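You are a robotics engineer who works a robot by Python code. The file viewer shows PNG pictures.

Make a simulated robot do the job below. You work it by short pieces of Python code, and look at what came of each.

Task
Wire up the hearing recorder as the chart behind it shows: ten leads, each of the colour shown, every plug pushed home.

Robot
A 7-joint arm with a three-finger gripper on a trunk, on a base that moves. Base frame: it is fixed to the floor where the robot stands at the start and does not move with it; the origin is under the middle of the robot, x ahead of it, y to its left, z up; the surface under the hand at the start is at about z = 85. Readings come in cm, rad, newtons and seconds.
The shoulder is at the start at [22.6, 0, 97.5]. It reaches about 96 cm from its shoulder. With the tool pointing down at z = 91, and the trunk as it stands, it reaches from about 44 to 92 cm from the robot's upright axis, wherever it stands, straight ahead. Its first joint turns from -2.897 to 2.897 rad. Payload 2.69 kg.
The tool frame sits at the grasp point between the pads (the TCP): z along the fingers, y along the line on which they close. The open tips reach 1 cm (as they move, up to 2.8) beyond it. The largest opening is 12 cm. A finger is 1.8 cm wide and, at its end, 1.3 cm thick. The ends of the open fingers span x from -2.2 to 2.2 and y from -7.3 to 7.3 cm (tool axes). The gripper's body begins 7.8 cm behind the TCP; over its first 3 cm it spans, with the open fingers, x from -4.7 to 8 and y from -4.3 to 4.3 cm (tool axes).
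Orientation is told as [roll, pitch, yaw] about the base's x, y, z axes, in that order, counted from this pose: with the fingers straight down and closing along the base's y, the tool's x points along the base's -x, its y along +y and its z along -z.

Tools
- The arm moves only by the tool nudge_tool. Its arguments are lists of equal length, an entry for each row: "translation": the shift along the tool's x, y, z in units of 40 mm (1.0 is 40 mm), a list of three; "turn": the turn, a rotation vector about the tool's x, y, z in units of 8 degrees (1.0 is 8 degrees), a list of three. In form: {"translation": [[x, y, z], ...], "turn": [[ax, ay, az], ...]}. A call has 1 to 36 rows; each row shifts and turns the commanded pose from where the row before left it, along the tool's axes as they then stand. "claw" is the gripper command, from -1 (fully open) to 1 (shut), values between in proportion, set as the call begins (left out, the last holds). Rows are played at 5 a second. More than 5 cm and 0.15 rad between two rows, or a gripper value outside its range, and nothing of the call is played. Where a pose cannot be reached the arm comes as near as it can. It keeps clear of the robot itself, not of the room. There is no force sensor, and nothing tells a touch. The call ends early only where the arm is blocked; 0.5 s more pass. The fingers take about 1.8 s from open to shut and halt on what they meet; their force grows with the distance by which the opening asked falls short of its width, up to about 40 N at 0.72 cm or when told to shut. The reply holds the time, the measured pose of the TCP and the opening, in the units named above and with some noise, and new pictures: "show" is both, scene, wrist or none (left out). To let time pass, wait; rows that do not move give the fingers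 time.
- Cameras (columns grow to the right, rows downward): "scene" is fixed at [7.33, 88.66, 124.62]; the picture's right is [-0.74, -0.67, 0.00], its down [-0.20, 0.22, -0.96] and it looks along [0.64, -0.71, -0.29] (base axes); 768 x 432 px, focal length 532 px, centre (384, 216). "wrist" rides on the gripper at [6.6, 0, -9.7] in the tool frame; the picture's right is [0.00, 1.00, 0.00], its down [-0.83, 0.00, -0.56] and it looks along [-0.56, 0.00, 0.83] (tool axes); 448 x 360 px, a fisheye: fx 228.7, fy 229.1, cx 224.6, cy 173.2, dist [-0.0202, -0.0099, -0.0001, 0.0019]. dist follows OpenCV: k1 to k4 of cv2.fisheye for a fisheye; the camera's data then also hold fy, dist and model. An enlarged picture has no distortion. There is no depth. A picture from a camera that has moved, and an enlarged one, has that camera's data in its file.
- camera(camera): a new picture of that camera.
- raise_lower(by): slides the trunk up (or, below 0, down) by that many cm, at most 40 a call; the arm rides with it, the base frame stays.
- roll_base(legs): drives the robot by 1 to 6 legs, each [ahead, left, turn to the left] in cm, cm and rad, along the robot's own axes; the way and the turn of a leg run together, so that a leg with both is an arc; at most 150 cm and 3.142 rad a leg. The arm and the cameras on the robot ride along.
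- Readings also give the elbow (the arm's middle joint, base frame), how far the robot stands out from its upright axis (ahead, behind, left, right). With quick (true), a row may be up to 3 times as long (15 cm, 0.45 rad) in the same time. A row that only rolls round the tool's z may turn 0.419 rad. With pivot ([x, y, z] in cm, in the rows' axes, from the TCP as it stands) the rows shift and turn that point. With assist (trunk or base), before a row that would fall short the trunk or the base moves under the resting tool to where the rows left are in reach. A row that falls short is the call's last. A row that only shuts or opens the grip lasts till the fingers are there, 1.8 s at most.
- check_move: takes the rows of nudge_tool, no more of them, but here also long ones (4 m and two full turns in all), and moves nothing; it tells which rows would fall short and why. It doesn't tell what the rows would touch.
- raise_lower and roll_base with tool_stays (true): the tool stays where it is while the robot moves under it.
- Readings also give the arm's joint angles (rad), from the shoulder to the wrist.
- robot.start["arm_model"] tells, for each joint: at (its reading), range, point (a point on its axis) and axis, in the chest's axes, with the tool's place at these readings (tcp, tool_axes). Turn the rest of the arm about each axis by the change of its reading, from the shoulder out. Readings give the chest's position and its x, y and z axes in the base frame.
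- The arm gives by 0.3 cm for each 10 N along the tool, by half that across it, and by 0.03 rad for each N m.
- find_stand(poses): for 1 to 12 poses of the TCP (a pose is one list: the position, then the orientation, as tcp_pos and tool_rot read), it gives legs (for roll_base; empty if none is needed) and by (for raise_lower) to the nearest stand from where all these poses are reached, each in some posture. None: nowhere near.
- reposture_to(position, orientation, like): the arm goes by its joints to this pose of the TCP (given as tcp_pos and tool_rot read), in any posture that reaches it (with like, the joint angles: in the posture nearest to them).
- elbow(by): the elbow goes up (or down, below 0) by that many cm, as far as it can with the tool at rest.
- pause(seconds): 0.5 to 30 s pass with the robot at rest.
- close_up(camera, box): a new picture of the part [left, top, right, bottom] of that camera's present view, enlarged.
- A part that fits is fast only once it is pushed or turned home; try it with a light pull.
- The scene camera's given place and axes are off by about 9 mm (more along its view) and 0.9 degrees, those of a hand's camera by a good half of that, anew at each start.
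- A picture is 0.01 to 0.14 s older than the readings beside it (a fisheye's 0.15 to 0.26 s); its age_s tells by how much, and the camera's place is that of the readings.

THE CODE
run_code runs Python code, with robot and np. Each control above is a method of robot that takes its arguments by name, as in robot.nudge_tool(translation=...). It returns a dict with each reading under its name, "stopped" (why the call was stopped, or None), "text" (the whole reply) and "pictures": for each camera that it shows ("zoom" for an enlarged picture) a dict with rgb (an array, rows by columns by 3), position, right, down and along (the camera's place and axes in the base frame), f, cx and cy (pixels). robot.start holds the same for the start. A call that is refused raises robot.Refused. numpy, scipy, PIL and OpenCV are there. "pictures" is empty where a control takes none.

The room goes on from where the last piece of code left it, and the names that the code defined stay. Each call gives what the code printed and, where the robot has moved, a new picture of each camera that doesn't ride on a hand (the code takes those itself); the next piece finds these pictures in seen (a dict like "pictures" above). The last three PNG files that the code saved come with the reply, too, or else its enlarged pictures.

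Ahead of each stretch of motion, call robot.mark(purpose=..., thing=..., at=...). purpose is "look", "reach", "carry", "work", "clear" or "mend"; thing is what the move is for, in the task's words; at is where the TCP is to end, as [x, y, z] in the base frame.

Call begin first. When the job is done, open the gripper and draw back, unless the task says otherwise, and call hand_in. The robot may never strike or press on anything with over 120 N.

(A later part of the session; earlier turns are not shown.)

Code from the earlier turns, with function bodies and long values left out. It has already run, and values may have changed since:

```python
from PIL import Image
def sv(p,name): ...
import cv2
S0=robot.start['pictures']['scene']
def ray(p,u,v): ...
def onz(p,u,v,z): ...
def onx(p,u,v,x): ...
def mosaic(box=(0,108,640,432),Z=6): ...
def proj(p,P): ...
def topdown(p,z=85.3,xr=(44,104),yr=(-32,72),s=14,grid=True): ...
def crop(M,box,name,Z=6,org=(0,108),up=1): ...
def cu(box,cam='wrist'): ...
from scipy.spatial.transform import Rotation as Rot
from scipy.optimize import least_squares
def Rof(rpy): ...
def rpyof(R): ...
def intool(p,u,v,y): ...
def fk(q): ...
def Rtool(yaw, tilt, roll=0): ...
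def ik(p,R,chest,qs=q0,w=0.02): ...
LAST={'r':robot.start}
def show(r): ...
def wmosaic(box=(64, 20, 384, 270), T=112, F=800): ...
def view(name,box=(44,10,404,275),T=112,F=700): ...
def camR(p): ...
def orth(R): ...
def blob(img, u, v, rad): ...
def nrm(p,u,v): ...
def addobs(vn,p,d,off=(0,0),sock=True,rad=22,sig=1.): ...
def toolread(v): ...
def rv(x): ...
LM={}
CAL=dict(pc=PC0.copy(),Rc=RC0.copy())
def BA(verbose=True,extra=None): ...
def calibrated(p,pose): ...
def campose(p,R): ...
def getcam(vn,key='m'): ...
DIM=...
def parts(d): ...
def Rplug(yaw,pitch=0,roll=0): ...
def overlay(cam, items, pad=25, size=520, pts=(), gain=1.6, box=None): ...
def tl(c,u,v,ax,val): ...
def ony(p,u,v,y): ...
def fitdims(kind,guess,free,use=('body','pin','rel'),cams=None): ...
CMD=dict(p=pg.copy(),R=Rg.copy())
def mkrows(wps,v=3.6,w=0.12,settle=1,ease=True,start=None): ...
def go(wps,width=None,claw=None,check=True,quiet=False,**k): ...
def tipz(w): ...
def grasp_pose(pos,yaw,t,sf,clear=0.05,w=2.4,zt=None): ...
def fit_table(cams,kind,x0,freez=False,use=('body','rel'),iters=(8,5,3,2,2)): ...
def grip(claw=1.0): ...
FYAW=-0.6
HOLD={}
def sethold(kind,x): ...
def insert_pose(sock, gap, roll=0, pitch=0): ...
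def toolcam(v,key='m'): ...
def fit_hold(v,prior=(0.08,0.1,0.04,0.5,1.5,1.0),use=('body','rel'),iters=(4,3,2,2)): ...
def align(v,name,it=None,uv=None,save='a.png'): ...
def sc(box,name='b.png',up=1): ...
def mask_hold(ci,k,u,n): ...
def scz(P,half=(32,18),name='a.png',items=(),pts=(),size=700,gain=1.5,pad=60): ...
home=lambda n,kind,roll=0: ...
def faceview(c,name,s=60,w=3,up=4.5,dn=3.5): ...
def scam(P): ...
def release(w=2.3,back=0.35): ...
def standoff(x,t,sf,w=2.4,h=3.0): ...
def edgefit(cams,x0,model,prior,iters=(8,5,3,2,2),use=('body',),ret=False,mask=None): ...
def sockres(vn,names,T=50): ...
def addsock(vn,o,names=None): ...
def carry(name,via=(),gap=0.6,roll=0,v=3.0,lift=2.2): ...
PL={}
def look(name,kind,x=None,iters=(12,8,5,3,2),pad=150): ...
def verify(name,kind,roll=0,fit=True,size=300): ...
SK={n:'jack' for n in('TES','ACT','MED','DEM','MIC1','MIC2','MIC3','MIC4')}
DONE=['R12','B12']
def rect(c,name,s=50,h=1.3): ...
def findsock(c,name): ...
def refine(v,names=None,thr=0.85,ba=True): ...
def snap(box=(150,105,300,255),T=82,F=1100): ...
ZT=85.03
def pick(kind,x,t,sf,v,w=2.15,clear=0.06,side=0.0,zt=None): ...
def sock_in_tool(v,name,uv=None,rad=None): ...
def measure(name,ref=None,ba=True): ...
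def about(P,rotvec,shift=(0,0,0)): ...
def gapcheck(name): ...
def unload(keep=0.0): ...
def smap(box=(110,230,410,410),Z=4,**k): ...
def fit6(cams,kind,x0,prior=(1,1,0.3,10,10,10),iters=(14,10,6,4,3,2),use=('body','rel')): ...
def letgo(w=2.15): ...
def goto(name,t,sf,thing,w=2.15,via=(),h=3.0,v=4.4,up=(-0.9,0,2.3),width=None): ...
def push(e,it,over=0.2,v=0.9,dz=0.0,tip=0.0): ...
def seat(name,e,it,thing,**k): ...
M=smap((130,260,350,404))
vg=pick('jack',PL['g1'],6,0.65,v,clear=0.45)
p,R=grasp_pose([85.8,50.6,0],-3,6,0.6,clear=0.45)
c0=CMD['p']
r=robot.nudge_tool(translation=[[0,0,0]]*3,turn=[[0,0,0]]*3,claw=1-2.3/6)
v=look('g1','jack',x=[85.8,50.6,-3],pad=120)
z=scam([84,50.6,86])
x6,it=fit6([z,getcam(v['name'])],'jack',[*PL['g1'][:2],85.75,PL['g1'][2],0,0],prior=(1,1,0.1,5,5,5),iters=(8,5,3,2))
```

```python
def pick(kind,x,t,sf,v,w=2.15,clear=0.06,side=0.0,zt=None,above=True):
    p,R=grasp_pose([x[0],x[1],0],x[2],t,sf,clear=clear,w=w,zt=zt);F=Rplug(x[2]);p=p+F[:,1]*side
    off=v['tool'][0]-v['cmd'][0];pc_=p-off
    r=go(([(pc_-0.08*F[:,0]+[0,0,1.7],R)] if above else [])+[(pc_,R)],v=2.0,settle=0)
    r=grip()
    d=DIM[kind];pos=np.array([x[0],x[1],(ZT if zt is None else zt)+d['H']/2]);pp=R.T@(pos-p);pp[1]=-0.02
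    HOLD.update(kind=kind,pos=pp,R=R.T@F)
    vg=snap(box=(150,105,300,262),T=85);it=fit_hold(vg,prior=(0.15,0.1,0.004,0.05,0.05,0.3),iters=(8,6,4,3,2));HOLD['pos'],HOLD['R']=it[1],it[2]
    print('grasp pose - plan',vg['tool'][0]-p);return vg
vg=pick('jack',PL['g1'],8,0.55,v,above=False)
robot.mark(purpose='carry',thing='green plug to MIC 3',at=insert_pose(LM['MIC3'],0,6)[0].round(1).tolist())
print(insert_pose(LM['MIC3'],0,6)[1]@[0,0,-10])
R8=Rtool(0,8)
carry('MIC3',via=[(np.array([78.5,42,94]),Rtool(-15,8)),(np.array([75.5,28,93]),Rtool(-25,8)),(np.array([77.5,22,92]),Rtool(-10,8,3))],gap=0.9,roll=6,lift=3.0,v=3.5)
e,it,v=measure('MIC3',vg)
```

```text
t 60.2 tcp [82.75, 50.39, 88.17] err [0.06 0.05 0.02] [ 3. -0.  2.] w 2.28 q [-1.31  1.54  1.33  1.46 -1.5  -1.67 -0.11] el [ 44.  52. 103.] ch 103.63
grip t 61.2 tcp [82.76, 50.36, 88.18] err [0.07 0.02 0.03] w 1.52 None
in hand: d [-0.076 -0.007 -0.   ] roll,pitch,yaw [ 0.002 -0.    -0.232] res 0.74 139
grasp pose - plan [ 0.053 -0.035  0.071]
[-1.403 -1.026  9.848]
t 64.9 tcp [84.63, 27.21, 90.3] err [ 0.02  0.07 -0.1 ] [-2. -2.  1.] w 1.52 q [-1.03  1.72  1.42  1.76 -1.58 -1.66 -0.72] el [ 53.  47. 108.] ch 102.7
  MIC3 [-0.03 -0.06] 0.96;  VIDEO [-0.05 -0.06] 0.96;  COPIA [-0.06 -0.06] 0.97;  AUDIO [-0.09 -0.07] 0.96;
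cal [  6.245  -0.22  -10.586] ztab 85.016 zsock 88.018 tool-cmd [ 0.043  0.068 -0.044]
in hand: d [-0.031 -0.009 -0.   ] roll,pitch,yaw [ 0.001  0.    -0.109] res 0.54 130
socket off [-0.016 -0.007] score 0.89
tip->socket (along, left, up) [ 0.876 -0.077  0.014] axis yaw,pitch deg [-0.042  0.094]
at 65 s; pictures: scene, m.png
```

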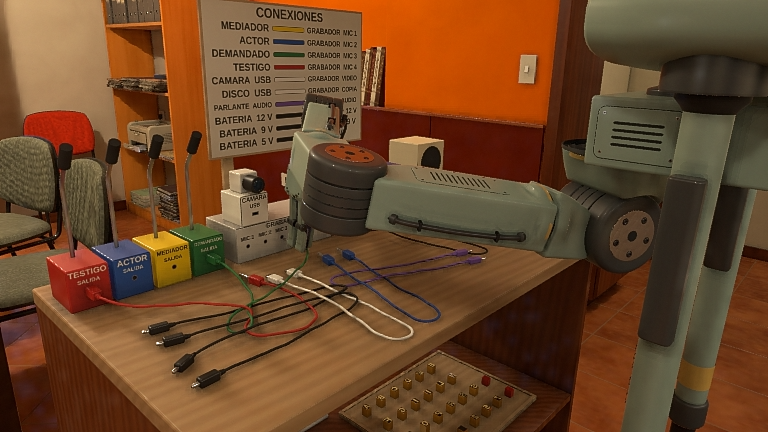

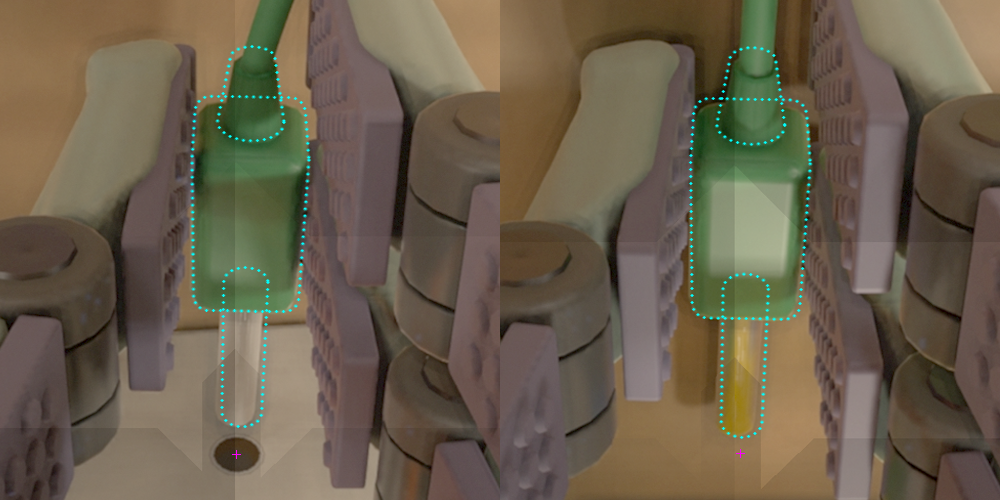

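```python
def push(e,it,over=0.2,v=0.9,dz=0.0,tip=0.0,sink=0.17):
    F=Rplug(FYAW);d=it[0];c0=CMD['p'];R=CMD['R']
    HOLD['pos'],HOLD['R']=it[1],it[2]
    at=lambda s:c0+F@np.array([s,e[1],e[2]+dz])
    a=at(max(e[0]-0.3,0.05));m_=at(e[0]+d['l']-0.35);b=at(e[0]+d['l']+over)-[0,0,sink*over]
    P=b+R@(it[1]+it[2][:,0]*d['l']/2);Q=rv(F[:,1]*-tip);b=P+Q@(b-P);Rb=Q@R
    n=max(int(np.ceil(np.linalg.norm(m_-a)/v)),2)
    poses=[(a,R)]+[(a+(m_-a)*(i+1)/n,R) for i in range(n)]+[((m_+b)/2,rv(F[:,1]*-tip/2)@R),(b,Rb),(b,Rb),(b,Rb)]
    tr=[];tu=[];p=c0
    for p_,R_ in poses:
        tr.append((R.T@(p_-p)/4).tolist());tu.append((Rot.from_matrix(R.T@R_).as_rotvec()/np.radians(8)).tolist());p,R=p_,R_
    r=robot.nudge_tool(translation=tr,turn=tu);CMD['p'],CMD['R']=b,Rb;LAST['r']=r;HOLD['sunk']=sink*over
    print('t',r['time_s'],'stop',r['stopped'],'err',(np.array(r['tcp_pos'])-b).round(2),(Rot.from_matrix(Rof(r['tool_rot'])@Rb.T).as_rotvec()*1000).round(0),'w',r['width'])
    if r['stopped']: print(r['text'])
    return r
def unload(keep=0.15):
    r=LAST['r'];F=Rplug(FYAW);off=v['tool'][0]-v['cmd'][0]
    back=-(np.array(r['tcp_pos'])-CMD['p']-off)@F[:,0]-keep;print('back',round(back,2))
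    return go([(CMD['p']-F[:,0]*max(back,0.05)+[0,0,HOLD.get('sunk',0)+0.08],CMD['R'])],v=0.6,settle=0,ease=False,check=False,quiet=True)
g,vh=seat('MIC3',e,it,'push green plug home in MIC 3',over=0.65,tip=0.012)
Image.fromarray(verify('DEM','jack',size=300)).save('c.png')
M=smap((130,230,450,404));Image.fromarray(topdown(M,z=85.5,xr=(50,92),yr=(8,68),s=20)).save('a.png')
```

```text
t 66.8 stop None err [-0.7   0.14  0.34] [-0. 19.  2.] w 1.52
in hand: d [ 0.064 -0.009 -0.   ] roll,pitch,yaw [ 0.001 -0.    -0.154] res 0.61 140
front gap [ 0.148  0.02  -0.164] chest [1.0, -0.0008, 0.0022]
DEM depth,z,roll [-0.007 -0.038  0.3  ] res 0.45 126
at 67 s; pictures: scene, f.png, c.png, a.png
```

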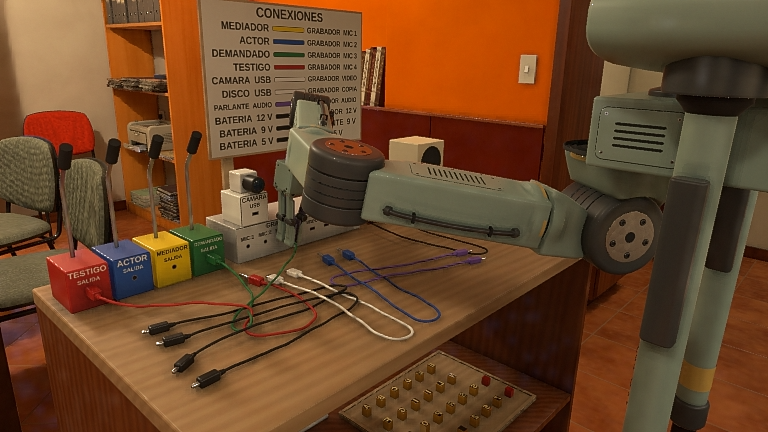

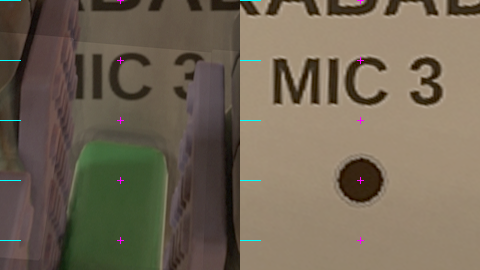

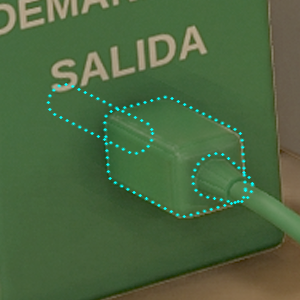

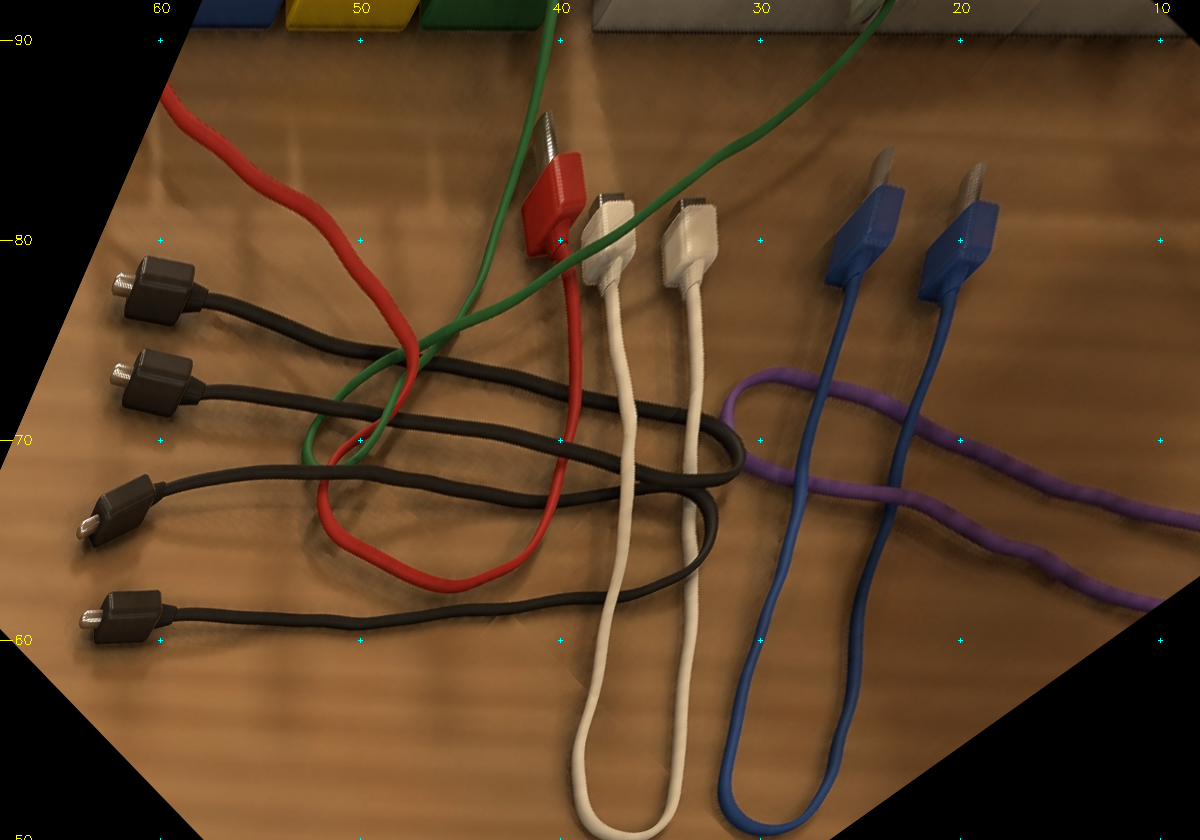

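```python
DONE.append('MIC3')
def cfit(name,kind,uv,yaw,cam=None):
    P=onz(calibrated(S0,CAL['scene']),*uv,ZT+DIM[kind]['H']/2);z=cam or scam(P);P=P+Rplug(yaw)[:,0]*1.35
    PL[name],it=fit_table([z],kind,[P[0],P[1],yaw],iters=(20,14,10,6,4,3,2));return overlay(z,[it],size=300,pad=20)
Image.fromarray(np.hstack([cfit('b1','jack',(328,260),-10),cfit('b2','jack',(348,255),-15)])).save('b.png')
robot.mark(purpose='clear',thing='green plug in MIC 3',at=(CMD['p']+[-2,0,2.5]).round(1).tolist())
unload();letgo()
goto('b1',10,0.5,'blue lead, plug for ACTOR',via=[(np.array([82.5,25.8,93.2]),Rtool(-5,9,2))],v=3)
v=look('b1','jack');refine(v)
PL['b1'],it=fit_table([getcam(v['name'])],'jack',PL['b1'])
```

```text
plug [ 80.951  24.908 -15.385  85.03 ] res 0.55 117
plug [ 80.177  20.298 -13.906  85.03 ] res 0.65 118
back 0.6
open t 68.3 w 2.19
t 70.3 tcp [77.23, 25.99, 91.18] err [0.03 0.05 0.  ] [-1.  1.  1.] w 2.19 q [-1.23  1.64  1.3   2.02 -1.66 -1.63 -0.55] el [ 47.  50. 106.] ch 102.9
plug [ 81.131  24.614 -14.079  85.03 ] res 0.63 151
  MIC4 [-0.09  0.08] 0.97;  VIDEO [-0.09  0.08] 0.97;  B9 [-0.14  0.05] 0.96;  B5 [-0.13  0.05] 0.95;
cal [  6.25   -0.221 -10.609] ztab 85.049 zsock 88.049 tool-cmd [ 0.052  0.063 -0.037]
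plug [ 81.086  24.689 -14.048  85.03 ] res 0.61 151
at 70 s; pictures: scene, b.png, l.png
```

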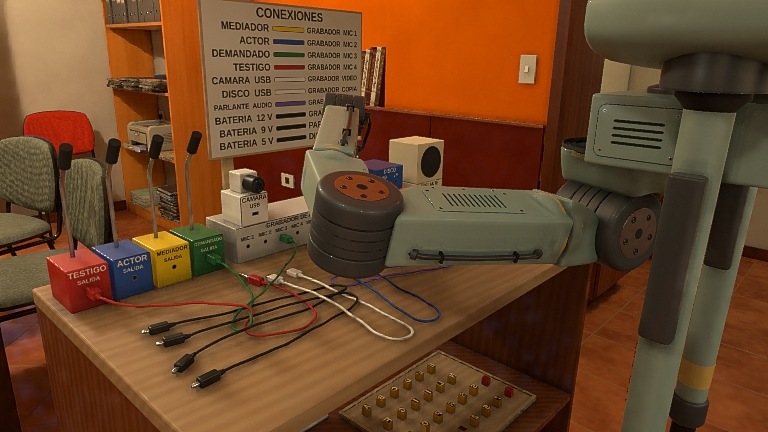

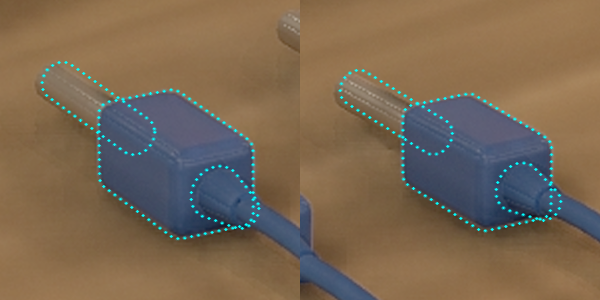

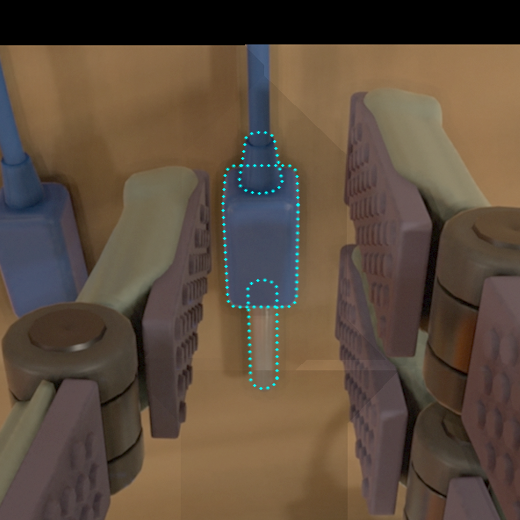

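```python
vg=pick('jack',PL['b1'],10,0.5,v)
robot.mark(purpose='carry',thing='blue plug to ACTOR',at=insert_pose(LM['ACT'],0)[0].round(1).tolist())
carry('ACT',via=[(np.array([76.5,34,95.5]),Rtool(0,10)),(np.array([77,49,95]),Rtool(8,10)),(np.array([80,56.5,92.3]),Rtool(3,10))],gap=0.9,lift=3.0,v=3.6)
e,it,v=measure('ACT',vg)
```

```text
t 71.6 tcp [77.99, 25.43, 88.23] err [0.01 0.04 0.  ] [-1.  2.  3.] w 2.19 q [-1.21  1.62  1.37  2.02 -1.61 -1.59 -0.58] el [ 48.  51. 105.] ch 102.76
grip t 72.5 tcp [77.99, 25.43, 88.22] err [ 0.01  0.04 -0.01] w 1.51 None
in hand: d [ 0.003 -0.013 -0.   ] roll,pitch,yaw [ 0.001 -0.001 -0.223] res 0.57 141
grasp pose - plan [-0.057 -0.042  0.002]
t 76.0 tcp [84.72, 57.2, 90.51] err [-0.04  0.13  0.03] [4. 4. 3.] w 1.51 q [-1.26  1.63  1.35  1.18 -1.55 -1.62  0.08] el [ 46.  51. 106.] ch 102.81
  MED [ 0.04 -0.05] 0.95;
cal [  6.248  -0.222 -10.605] ztab 85.039 zsock 88.038 tool-cmd [0.003 0.131 0.027]
in hand: d [ 0.018  0.006 -0.   ] roll,pitch,yaw [ 0.    -0.    -0.075] res 0.57 141
socket off [0.002 0.004] score 0.83
tip->socket (along, left, up) [ 0.891 -0.149 -0.015] axis yaw,pitch deg [ 0.107 -0.196]
at 76 s; pictures: scene, m.png
```

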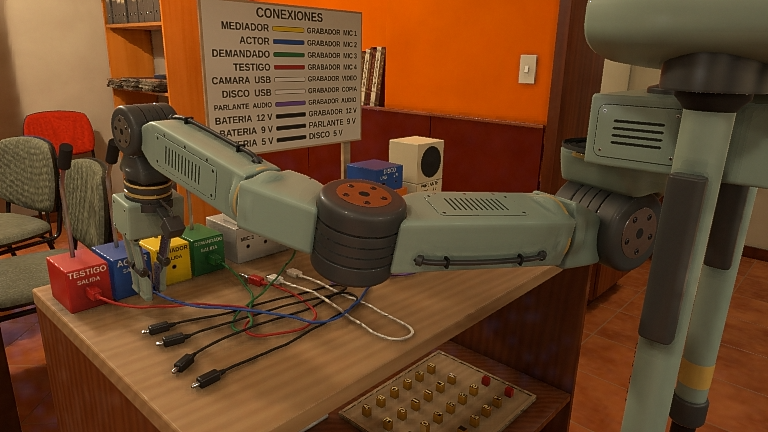

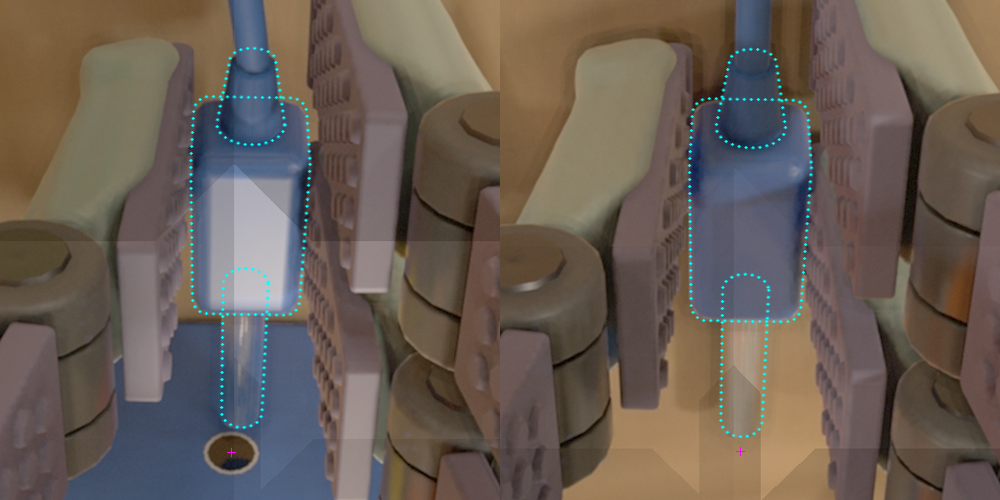

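```python
g,vh=seat('ACT',e,it,'push blue plug home in ACTOR',over=0.65,tip=0.012)
def wtop(v=None,z=85.6,xr=(55,92),yr=(5,68),s=16,name='a.png',box=(0,0,448,270)):
    v=v or snap(box=box,T=130,F=560)
    im=topdown(calibrated(v['m'],v['pose']),z=z,xr=xr,yr=yr,s=s);im=(255*(im/255.)**(1/1.3)).astype(np.uint8);Image.fromarray(im).save(name);return v
w=robot.camera(camera='wrist')['pictures']['wrist'];Image.fromarray(cv2.resize(w['rgb'][:280],None,fx=2,fy=2,interpolation=cv2.INTER_CUBIC)).save('a.png')
z=sc([250,230,450,350],'b.png')
```

```text
t 77.9 stop None err [-0.73  0.28  0.37] [-2. 19.  1.] w 1.51
in hand: d [ 0.039 -0.006 -0.   ] roll,pitch,yaw [ 0.001 -0.001 -0.127] res 0.75 147
front gap [ 0.149 -0.072 -0.185] chest [1.0, -0.0007, 0.0019]
at 78 s; pictures: scene, f.png, a.png, b.png
```

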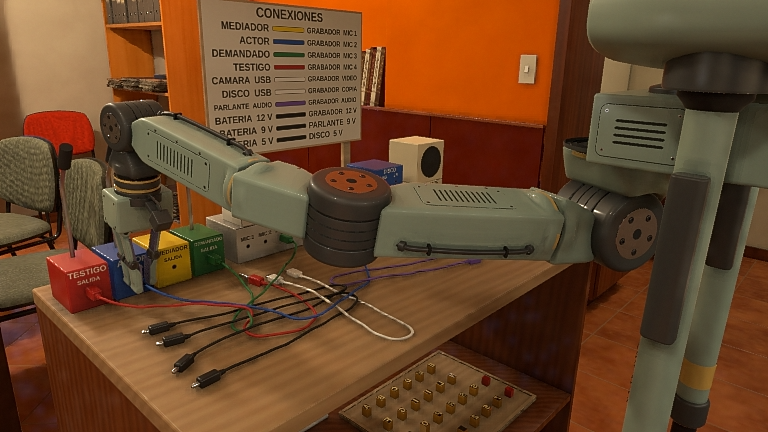

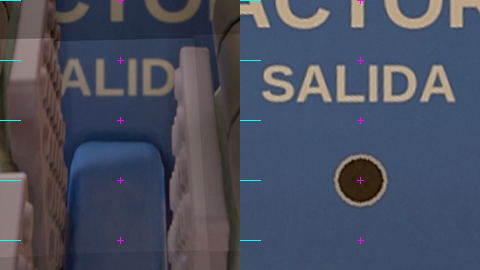

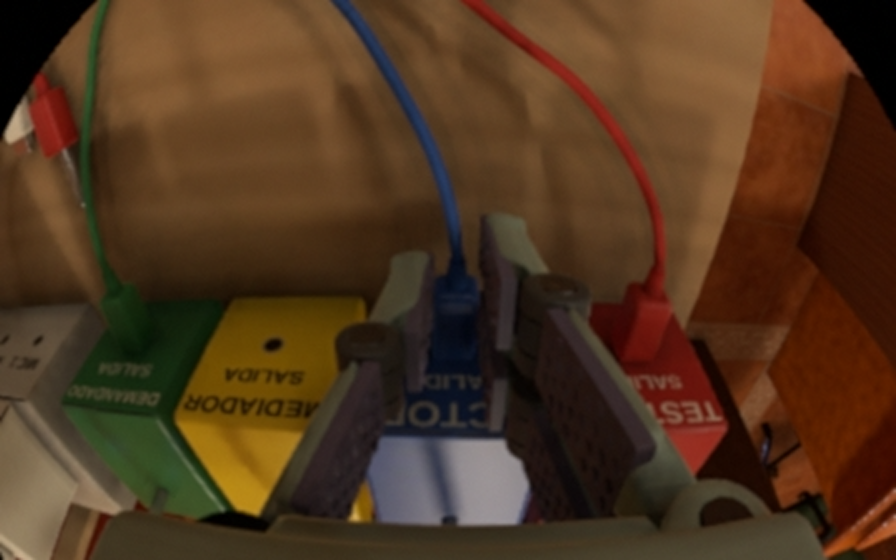

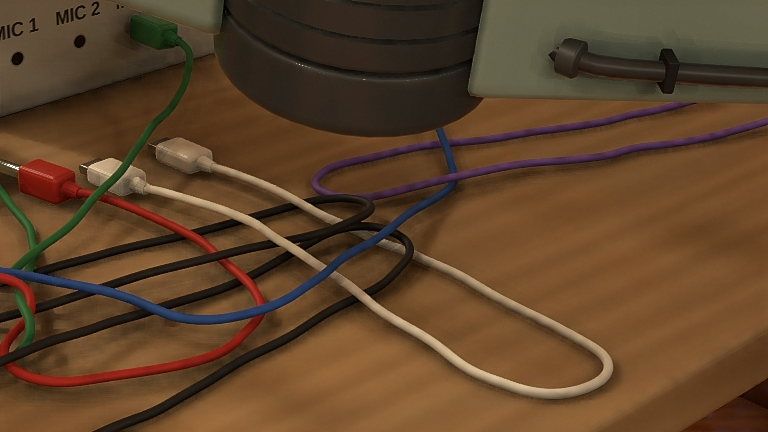

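```python
DONE.append('ACT')
robot.mark(purpose='clear',thing='blue plug in ACTOR',at=(CMD['p']+[-2,0,2.5]).round(1).tolist())
unload();letgo()
goto('b2',12,0.6,'blue lead, plug for MIC 2',via=[(np.array([82,50,95]),Rtool(-2,10)),(np.array([76,30,95.5]),Rtool(-10,12))],h=5.5)
v=look('b2','jack',iters=(24,16,10,6,4,3,2),pad=200)
```

```text
back 0.58
open t 79.4 w 2.2
t 82.4 tcp [75.61, 21.59, 93.9] err [-0.    0.16  0.17] [-1. -2.  2.] w 2.2 q [-1.18  1.7   1.25  2.1  -1.71 -1.62 -0.71] el [ 48.  50. 109.] ch 102.67
plug [80.235 20.097  1.132 85.03 ] res 0.29 150
at 82 s; pictures: scene, l.png
```

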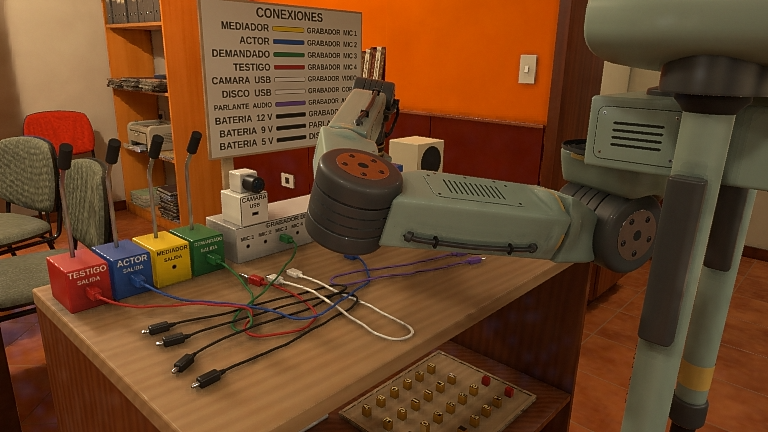

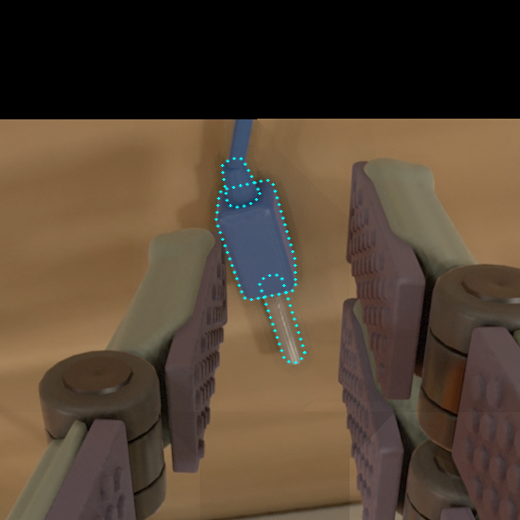

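```python
v['tool']=(v['tool'][0],v['tool'][1]);v['cmd']=(v['cmd'][0]+[0,0,0.12],v['cmd'][1])
vg=pick('jack',PL['b2'],12,0.6,v)
robot.mark(purpose='carry',thing='blue plug to MIC 2',at=insert_pose(LM['MIC2'],0,17)[0].round(1).tolist())
p,R=insert_pose(LM['MIC2'],3.8,17);c0=CMD['p']
go([(c0+[0.1,0.3,2.5],CMD['R']),(p+[-3,-3.5,2.8],Rtool(0,12,10)),(p+[-0.8,-0.1,1.4],R),(p,R)],v=3.2,settle=3)
e,it,v=measure('MIC2',vg)
```

```text
t 83.8 tcp [76.96, 20.01, 88.18] err [0.07 0.12 0.01] [-1.  1.  4.] w 2.2 q [-1.12  1.68  1.4   2.12 -1.58 -1.56 -1.04] el [ 50.  48. 107.] ch 102.64
grip t 84.7 tcp [76.96, 20.01, 88.17] err [ 0.07  0.12 -0.  ] w 1.5 None
in hand: d [-0.119 -0.005 -0.   ] roll,pitch,yaw [ 0.001 -0.001 -0.126] res 0.5 137
grasp pose - plan [ 0.012 -0.015 -0.064]
t 87.0 tcp [84.53, 30.77, 90.37] err [ 0.07  0.12 -0.05] [ 4. -0.  4.] w 1.5 q [-1.07  1.8   1.5   1.84 -1.45 -1.63 -0.73] el [ 51.  47. 111.] ch 102.84
  MED [0.09 0.02] 0.95;  MIC2 [0.07 0.06] 0.96;  MIC4 [0.08 0.08] 0.97;  VIDEO [0.08 0.08] 0.97;  COPIA [0.1  0.09] 0.97;
cal [  6.254  -0.225 -10.657] ztab 85.107 zsock 88.105 tool-cmd [ 0.029  0.088 -0.04 ]
in hand: d [ 0.048 -0.002 -0.   ] roll,pitch,yaw [ 0.001 -0.001 -0.147] res 0.46 143
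socket off [-0.009 -0.014] score 0.93
tip->socket (along, left, up) [ 0.815 -0.116  0.097] axis yaw,pitch deg [ 0.058 -0.029]
at 87 s; pictures: scene, m.png
```

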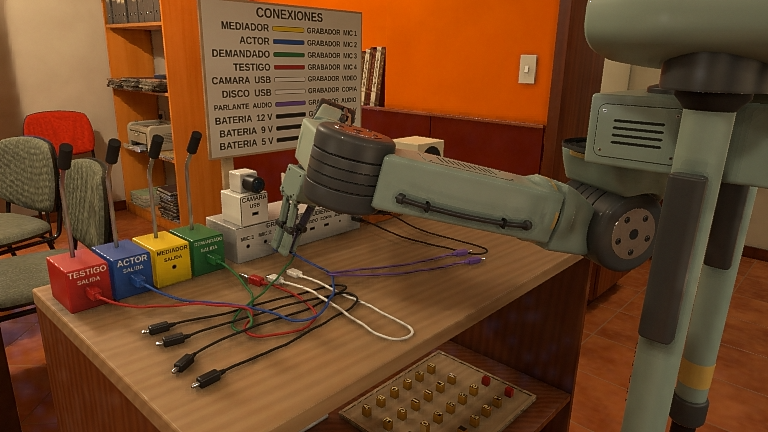

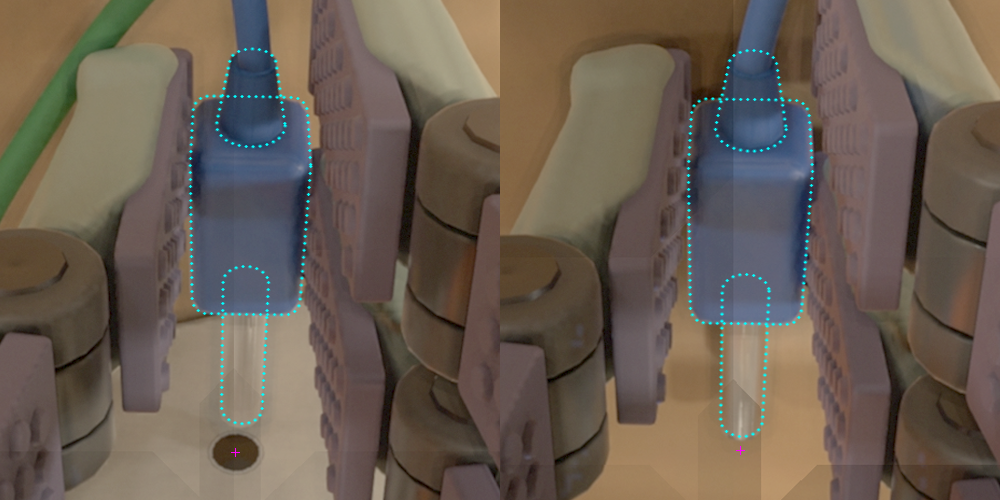

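```python
print(CAL['tip'],CAL['ztab'],{n:LM[n].round(2).tolist() for n in SK})
ZT=CAL['ztab'];TIP0=CAL['tip']
def tipz(w): return TIP0+np.sqrt(6.06**2-(w/2+1.2-2.9)**2)-np.sqrt(6.06**2-4.3**2)
def refine(v,names=None,thr=0.9):
    w=calibrated(v['w'],v['pose']);ob=[]
    for n in names or SK:
        if n in DONE: continue
        u=proj(w,LM[n])[0]
        if not(40<u[0]<408 and 20<u[1]<256) or (LM[n]-w['position'])[0]<0.35*np.linalg.norm(LM[n]-w['position']): continue
        z=calibrated(cu([u[0]-30,max(u[1]-30,0),u[0]+30,u[1]+30]),v['pose'])
        uv,sc_,off=findsock(z,n)
        if sc_>thr: ob.append((n,nrm(z,*uv)));print(' ',n,off.round(2),end=';')
    if not ob: return
    p0,R0_=v['tool']
    def f(x):
        P,R=campose(p0+x[:3],rv(x[3:])@R0_);r=[]
        for n,uv in ob: c=R.T@(LM[n]-P);r+=list((c[:2]/c[2]-uv)/0.001)
        return np.r_[r,x[:3]/0.06,x[3:]/0.0015]
    x=least_squares(f,np.zeros(6),loss='soft_l1',x_scale=[.06]*3+[.0015]*3).x
    v['tool']=(p0+x[:3],rv(x[3:])@R0_);v['pose']=campose(*v['tool']);print(' pose fix',x[:3],'tool-cmd',v['tool'][0]-v['cmd'][0])
g,vh=seat('MIC2',e,it,'push blue plug home in MIC 2',over=0.65,tip=0.012,dz=-0.07)
Image.fromarray(np.hstack([verify('ACT','jack'),verify('TES','jack')])).save('c.png')
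M=smap((130,230,450,404));Image.fromarray(topdown(M,z=85.5,xr=(50,92),yr=(0,68),s=18)).save('a.png')
```

```text
0.9111301980101857 85.10681874703651 {'TES': [91.73, 63.79, 88.11], 'ACT': [91.7, 56.99, 88.1], 'MED': [91.64, 50.19, 88.1], 'DEM': [91.58, 43.4, 88.11], 'MIC1': [91.51, 35.29, 88.11], 'MIC2': [91.48, 31.3, 88.11], 'MIC3': [91.44, 27.3, 88.11], 'MIC4': [91.4, 23.3, 88.11], 'VIDEO': [91.36, 19.29, 88.11], 'COPIA': [91.32, 15.29, 88.11], 'DU': [91.15, -3.01, 94.31], 'CAM': [91.5, 33.3, 94.3], 'R12': [91.24, 7.3, 88.11], 'B12': [91.16, -1.01, 88.11], 'B9': [91.11, -5.21, 88.11], 'B5': [91.07, -9.41, 88.11], 'P9': [90.92, -23.4, 88.11], 'D5': [91.1, -7.4, 94.31], 'AUDIO': [91.28, 11.29, 88.11], 'PA': [90.96, -19.0, 88.11]}
t 88.9 stop None err [-0.59  0.19  0.16] [ 0. 17.  7.] w 1.5
in hand: d [ 0.015 -0.005 -0.   ] roll,pitch,yaw [ 0.001 -0.001 -0.165] res 0.6 143
front gap [ 0.1   -0.047  0.001] chest [1.0, -0.0008, 0.0018]
ACT depth,z,roll [-0.015 -0.04  -1.188] res 0.44 132
TES depth,z,roll [-0.074 -0.004  0.048] res 0.37 141
at 89 s; pictures: scene, f.png, c.png, a.png
```

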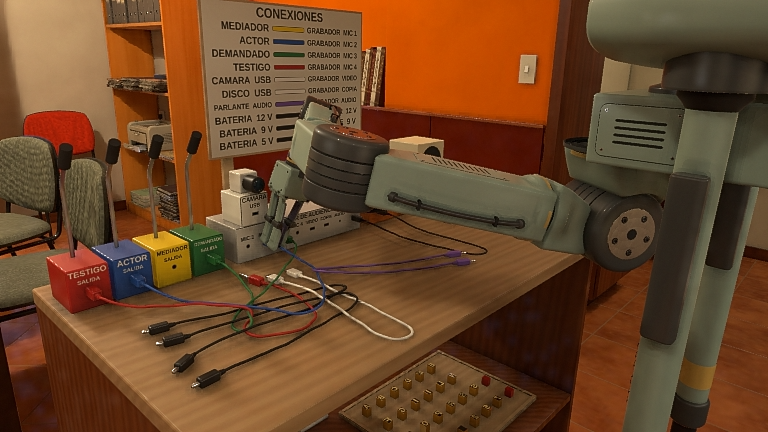

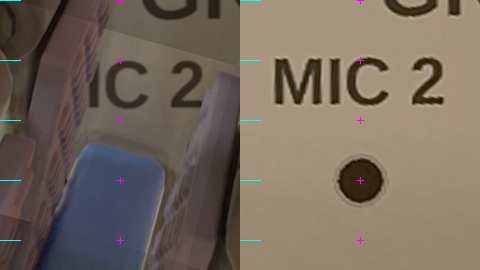

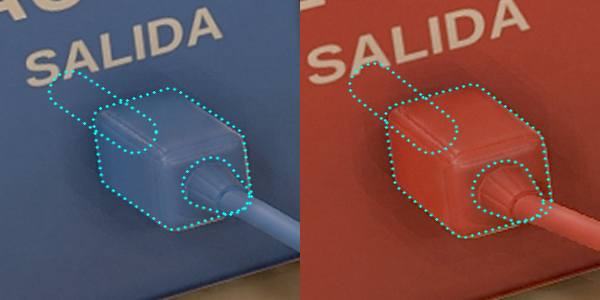

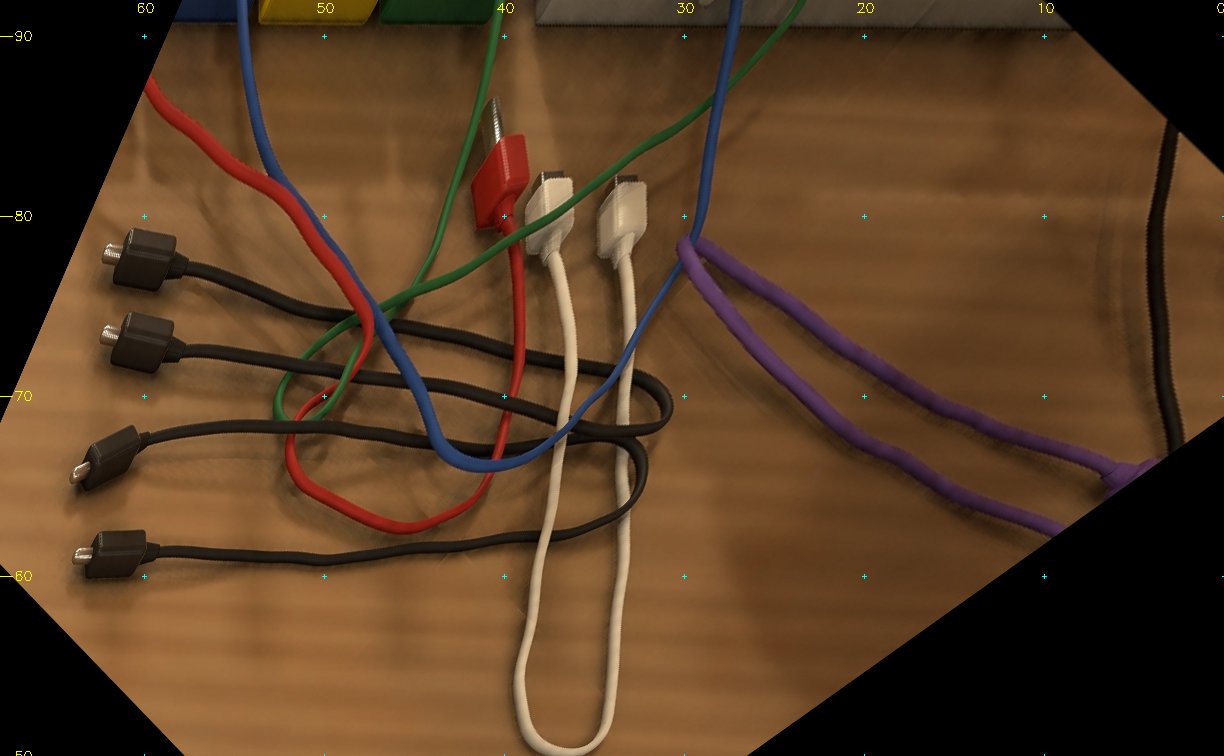

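```python
DONE.append('MIC2')
Image.fromarray(np.hstack([cfit('w2','usb',(294,273),1.5),cfit('w1','usb',(275,279),-3),cfit('r2','jack',(256,281),0)])).save('b.png')
robot.mark(purpose='clear',thing='blue plug in MIC 2',at=(CMD['p']+[-2,0,2.5]).round(1).tolist())
unload();letgo()
upv=CMD['R']@np.array([0,0,-2.4])+[-0.4,0,0]
goto('w2',5,0.4,'white lead, plug for VIDEO',via=[(np.array([82.5,31.5,93.6]),Rtool(0,9,9))],up=upv,v=3,h=3.6,w=2.3)
v=look('w2','usb',pad=220);refine(v)
PL['w2'],it=fit_table([getcam(v['name'])],'usb',PL['w2'])
Image.fromarray(np.hstack([np.array(Image.open('l.png')),scz(np.r_[PL['w2'][:2],87]+[-1,0,0],name=None,size=520,pad=210)])).save('l.png')
```

```text
plug [80.944 33.659  1.327 85.107] res 0.25 125
plug [81.161 37.705  2.755 85.107] res 0.28 116
plug [82.606 40.811  5.588 85.107] res 0.8 138
back 0.47
open t 90.0 w 2.17
t 92.1 tcp [77.28, 33.67, 91.66] err [0.06 0.1  0.05] [-2. -3. -2.] w 2.17 q [-1.3   1.7   1.34  1.88 -1.72 -1.67 -0.63] el [ 45.  51. 108.] ch 102.35
plug [81.103 33.35   1.069 85.107] res 0.62 154
  MIC1 [-0.08  0.  ];  VIDEO [-0.14 -0.04];  COPIA [-0.17 -0.06];  AUDIO [-0.19 -0.08]; pose fix [ 0.045  0.052 -0.014] tool-cmd [0.148 0.128 0.067]
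plug [81.139 33.406  1.203 85.107] res 0.66 154
at 92 s; pictures: scene, b.png, l.png
```

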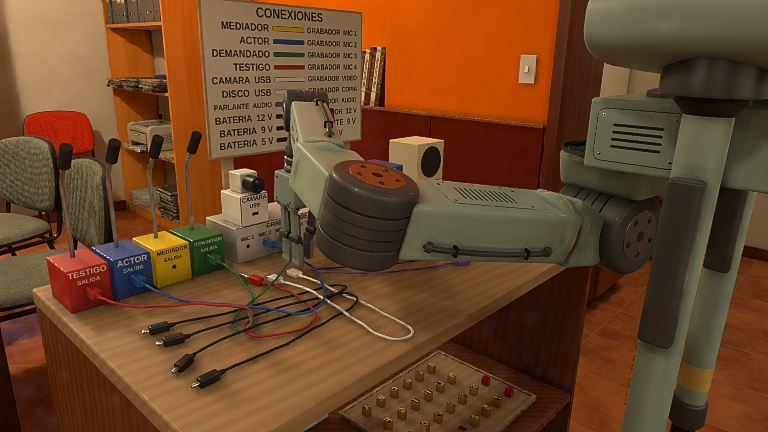

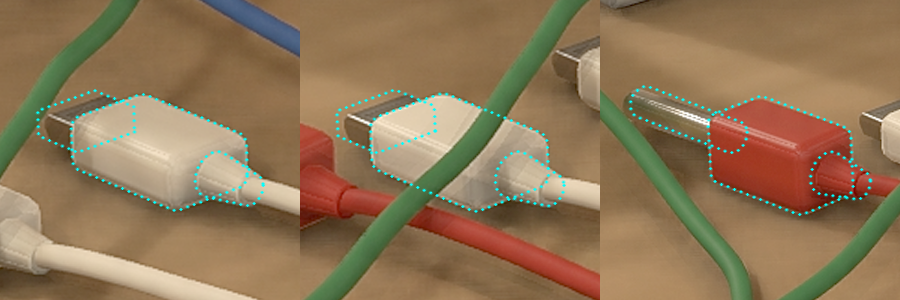

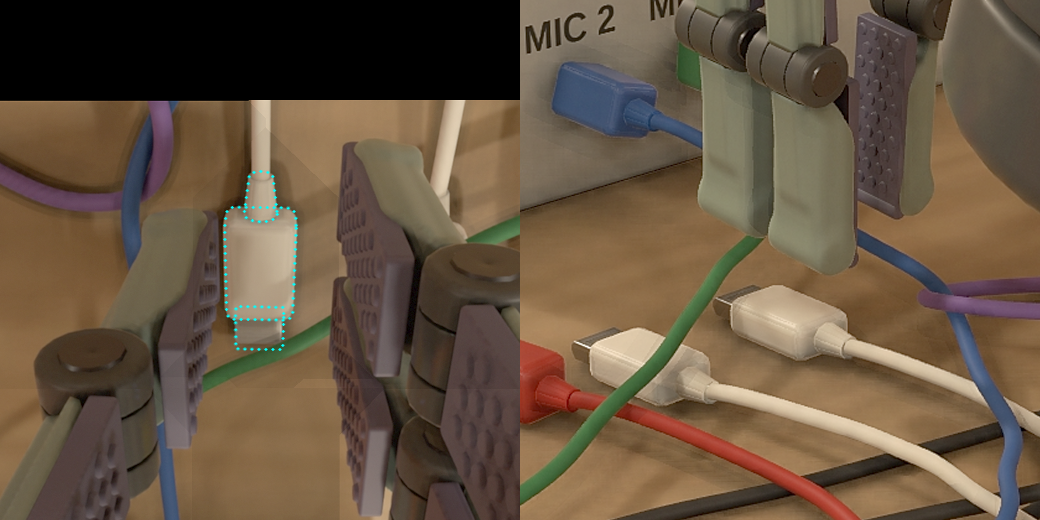

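```python
DIM['usb']['l']=0.9
def pick(kind,x,t,sf,v,w=2.15,clear=0.06,side=0.0,zt=None,pre=((-0.08,0,1.7),),koff=(0.8,0.8,0.5),width=None,vv=2.0):
    p,R=grasp_pose([x[0],x[1],0],x[2],t,sf,clear=clear,w=w,zt=zt);F=Rplug(x[2]);p=p+F[:,1]*side
    off=(v['tool'][0]-v['cmd'][0])*np.array(koff);pc_=p-off
    r=go([(pc_+F@np.array(a,float),R) for a in pre]+[(pc_,R)],v=vv,settle=0,width=width)
    r=grip()
    d=DIM[kind];pos=np.array([x[0],x[1],(ZT if zt is None else zt)+d['H']/2])
    vg=snap(box=(150,105,300,262),T=85);pa=p+0.6*(vg['tool'][0]-p);pp=R.T@(pos-pa);pp[1]=-0.02
    HOLD.update(kind=kind,pos=pp,R=R.T@F)
    it=fit_hold(vg,prior=(0.15,0.1,0.004,0.05,0.05,0.3),iters=(8,6,4,3,2));HOLD['pos'],HOLD['R']=it[1],it[2]
    print('grasp pose - plan',vg['tool'][0]-p)
    Image.fromarray(overlay(toolcam(vg),[it],size=450,pad=60)).save('g.png');return vg
vg=pick('usb',PL['w2'],5,0.4,v,w=2.35,side=0.03,clear=0.03,pre=((-2.2,0.1,2.2),(-2.1,0.05,0.9),(-0.5,0,0.45)),width=2.5,vv=1.6)
```

```text
t 93.8 tcp [78.24, 33.46, 88.14] err [0.04 0.19 0.18] [-7. -2.  0.] w 2.48 q [-1.28  1.65  1.41  1.89 -1.65 -1.63 -0.64] el [ 45.  52. 107.] ch 103.05
grip t 94.8 tcp [78.4, 33.19, 88.14] err [ 0.2  -0.08  0.18] w 1.74 None
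in hand: d [-0.062 -0.013  0.   ] roll,pitch,yaw [ 0.001 -0.001 -0.176] res 0.34 150
grasp pose - plan [ 0.048 -0.158  0.181]
at 95 s; pictures: scene, g.png
```

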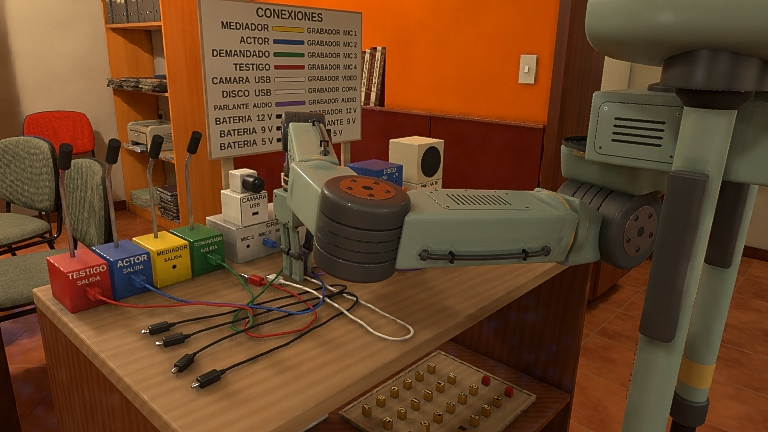

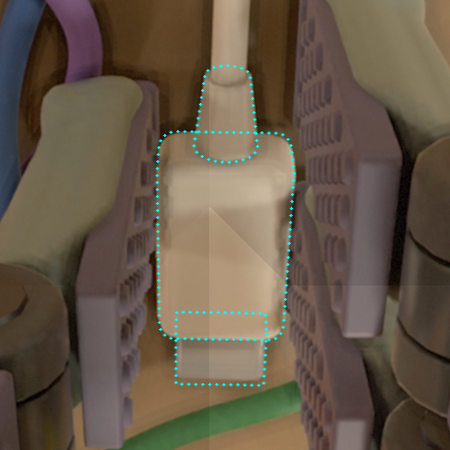

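```python
HOLD['pos']=HOLD['pos']+HOLD['R']@np.array([0.05,0,-0.055])
robot.mark(purpose='carry',thing='white plug to VIDEO',at=insert_pose(LM['VIDEO'],0)[0].round(1).tolist())
p,R=insert_pose(LM['VIDEO'],0.9+0.6);c0=CMD['p'];R0c=CMD['R']
go([(c0+[-1.2,0,0.7],R0c),(c0+[-2.6,0,2.4],R0c),(c0+[-1.5,-3.5,5.5],R0c),(np.array([81,22,93.3]),R),(p+[-1.4,0.1,0.4],R),(p,R)],v=3.0,settle=3)
e,it,v=measure('VIDEO',vg)
```

```text
t 97.4 tcp [87.18, 19.42, 90.58] err [ 0.11  0.06 -0.1 ] [-2. -2.  1.] w 1.74 q [-0.86  1.74  1.44  1.62 -1.69 -1.63 -0.78] el [ 58.  42. 109.] ch 102.51
  MIC1 [-0.08 -0.08];  VIDEO [-0.1  -0.06];  AUDIO [-0.12 -0.05]; pose fix [0.017 0.1   0.039] tool-cmd [ 0.059  0.149 -0.029]
in hand: d [-0.008 -0.005  0.   ] roll,pitch,yaw [ 0.001 -0.001 -0.12 ] res 0.4 144
socket off [ 0.005 -0.002] score 0.9
tip->socket (along, left, up) [ 0.546 -0.14   0.021] axis yaw,pitch deg [-0.042  0.104]
at 97 s; pictures: scene, m.png
```

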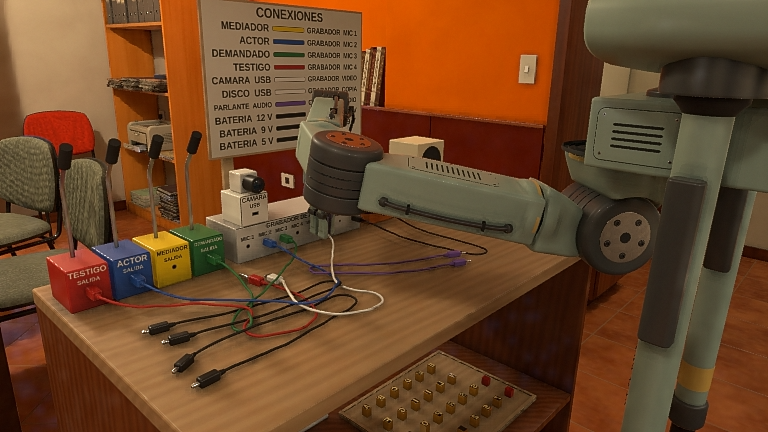

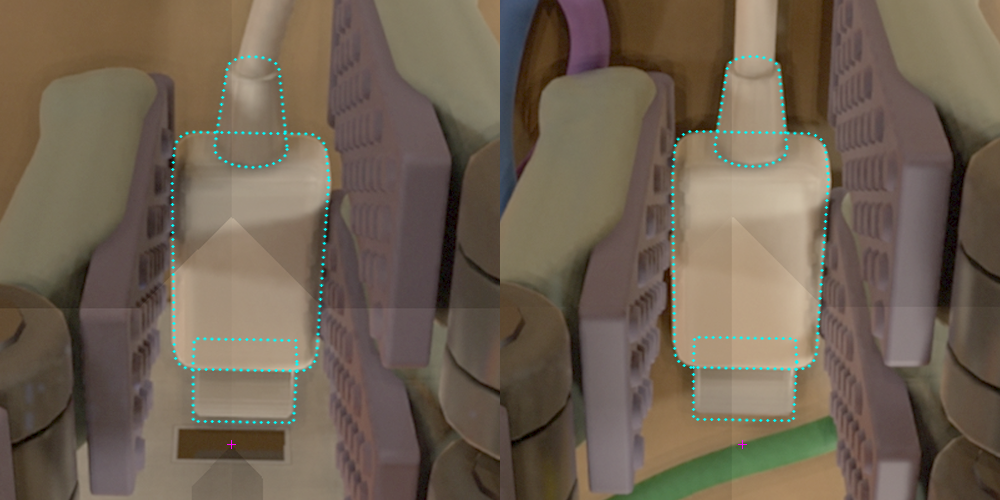

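```python
g,vh=seat('VIDEO',e,it,'push white plug home in VIDEO',over=0.4,tip=0.006,v=0.6)
Image.fromarray(np.hstack([verify('MIC2','jack',17),verify('MIC3','jack',6)])).save('c.png')
z=sc([215,245,375,335],'b.png',up=1.3)
```

```text
t 98.9 stop None err [-0.38  0.16  0.17] [ 3. 20.  3.] w 1.74
in hand: d [ 0.04  -0.005  0.   ] roll,pitch,yaw [ 0.001 -0.    -0.143] res 0.47 147
front gap [ 0.081  0.038 -0.098] chest [1.0, -0.0009, 0.0015]
MIC2 depth,z,roll [-0.028  0.007  2.02 ] res 0.48 131
MIC3 depth,z,roll [-0.01  -0.03   1.998] res 0.56 130
at 99 s; pictures: scene, f.png, c.png, b.png
```

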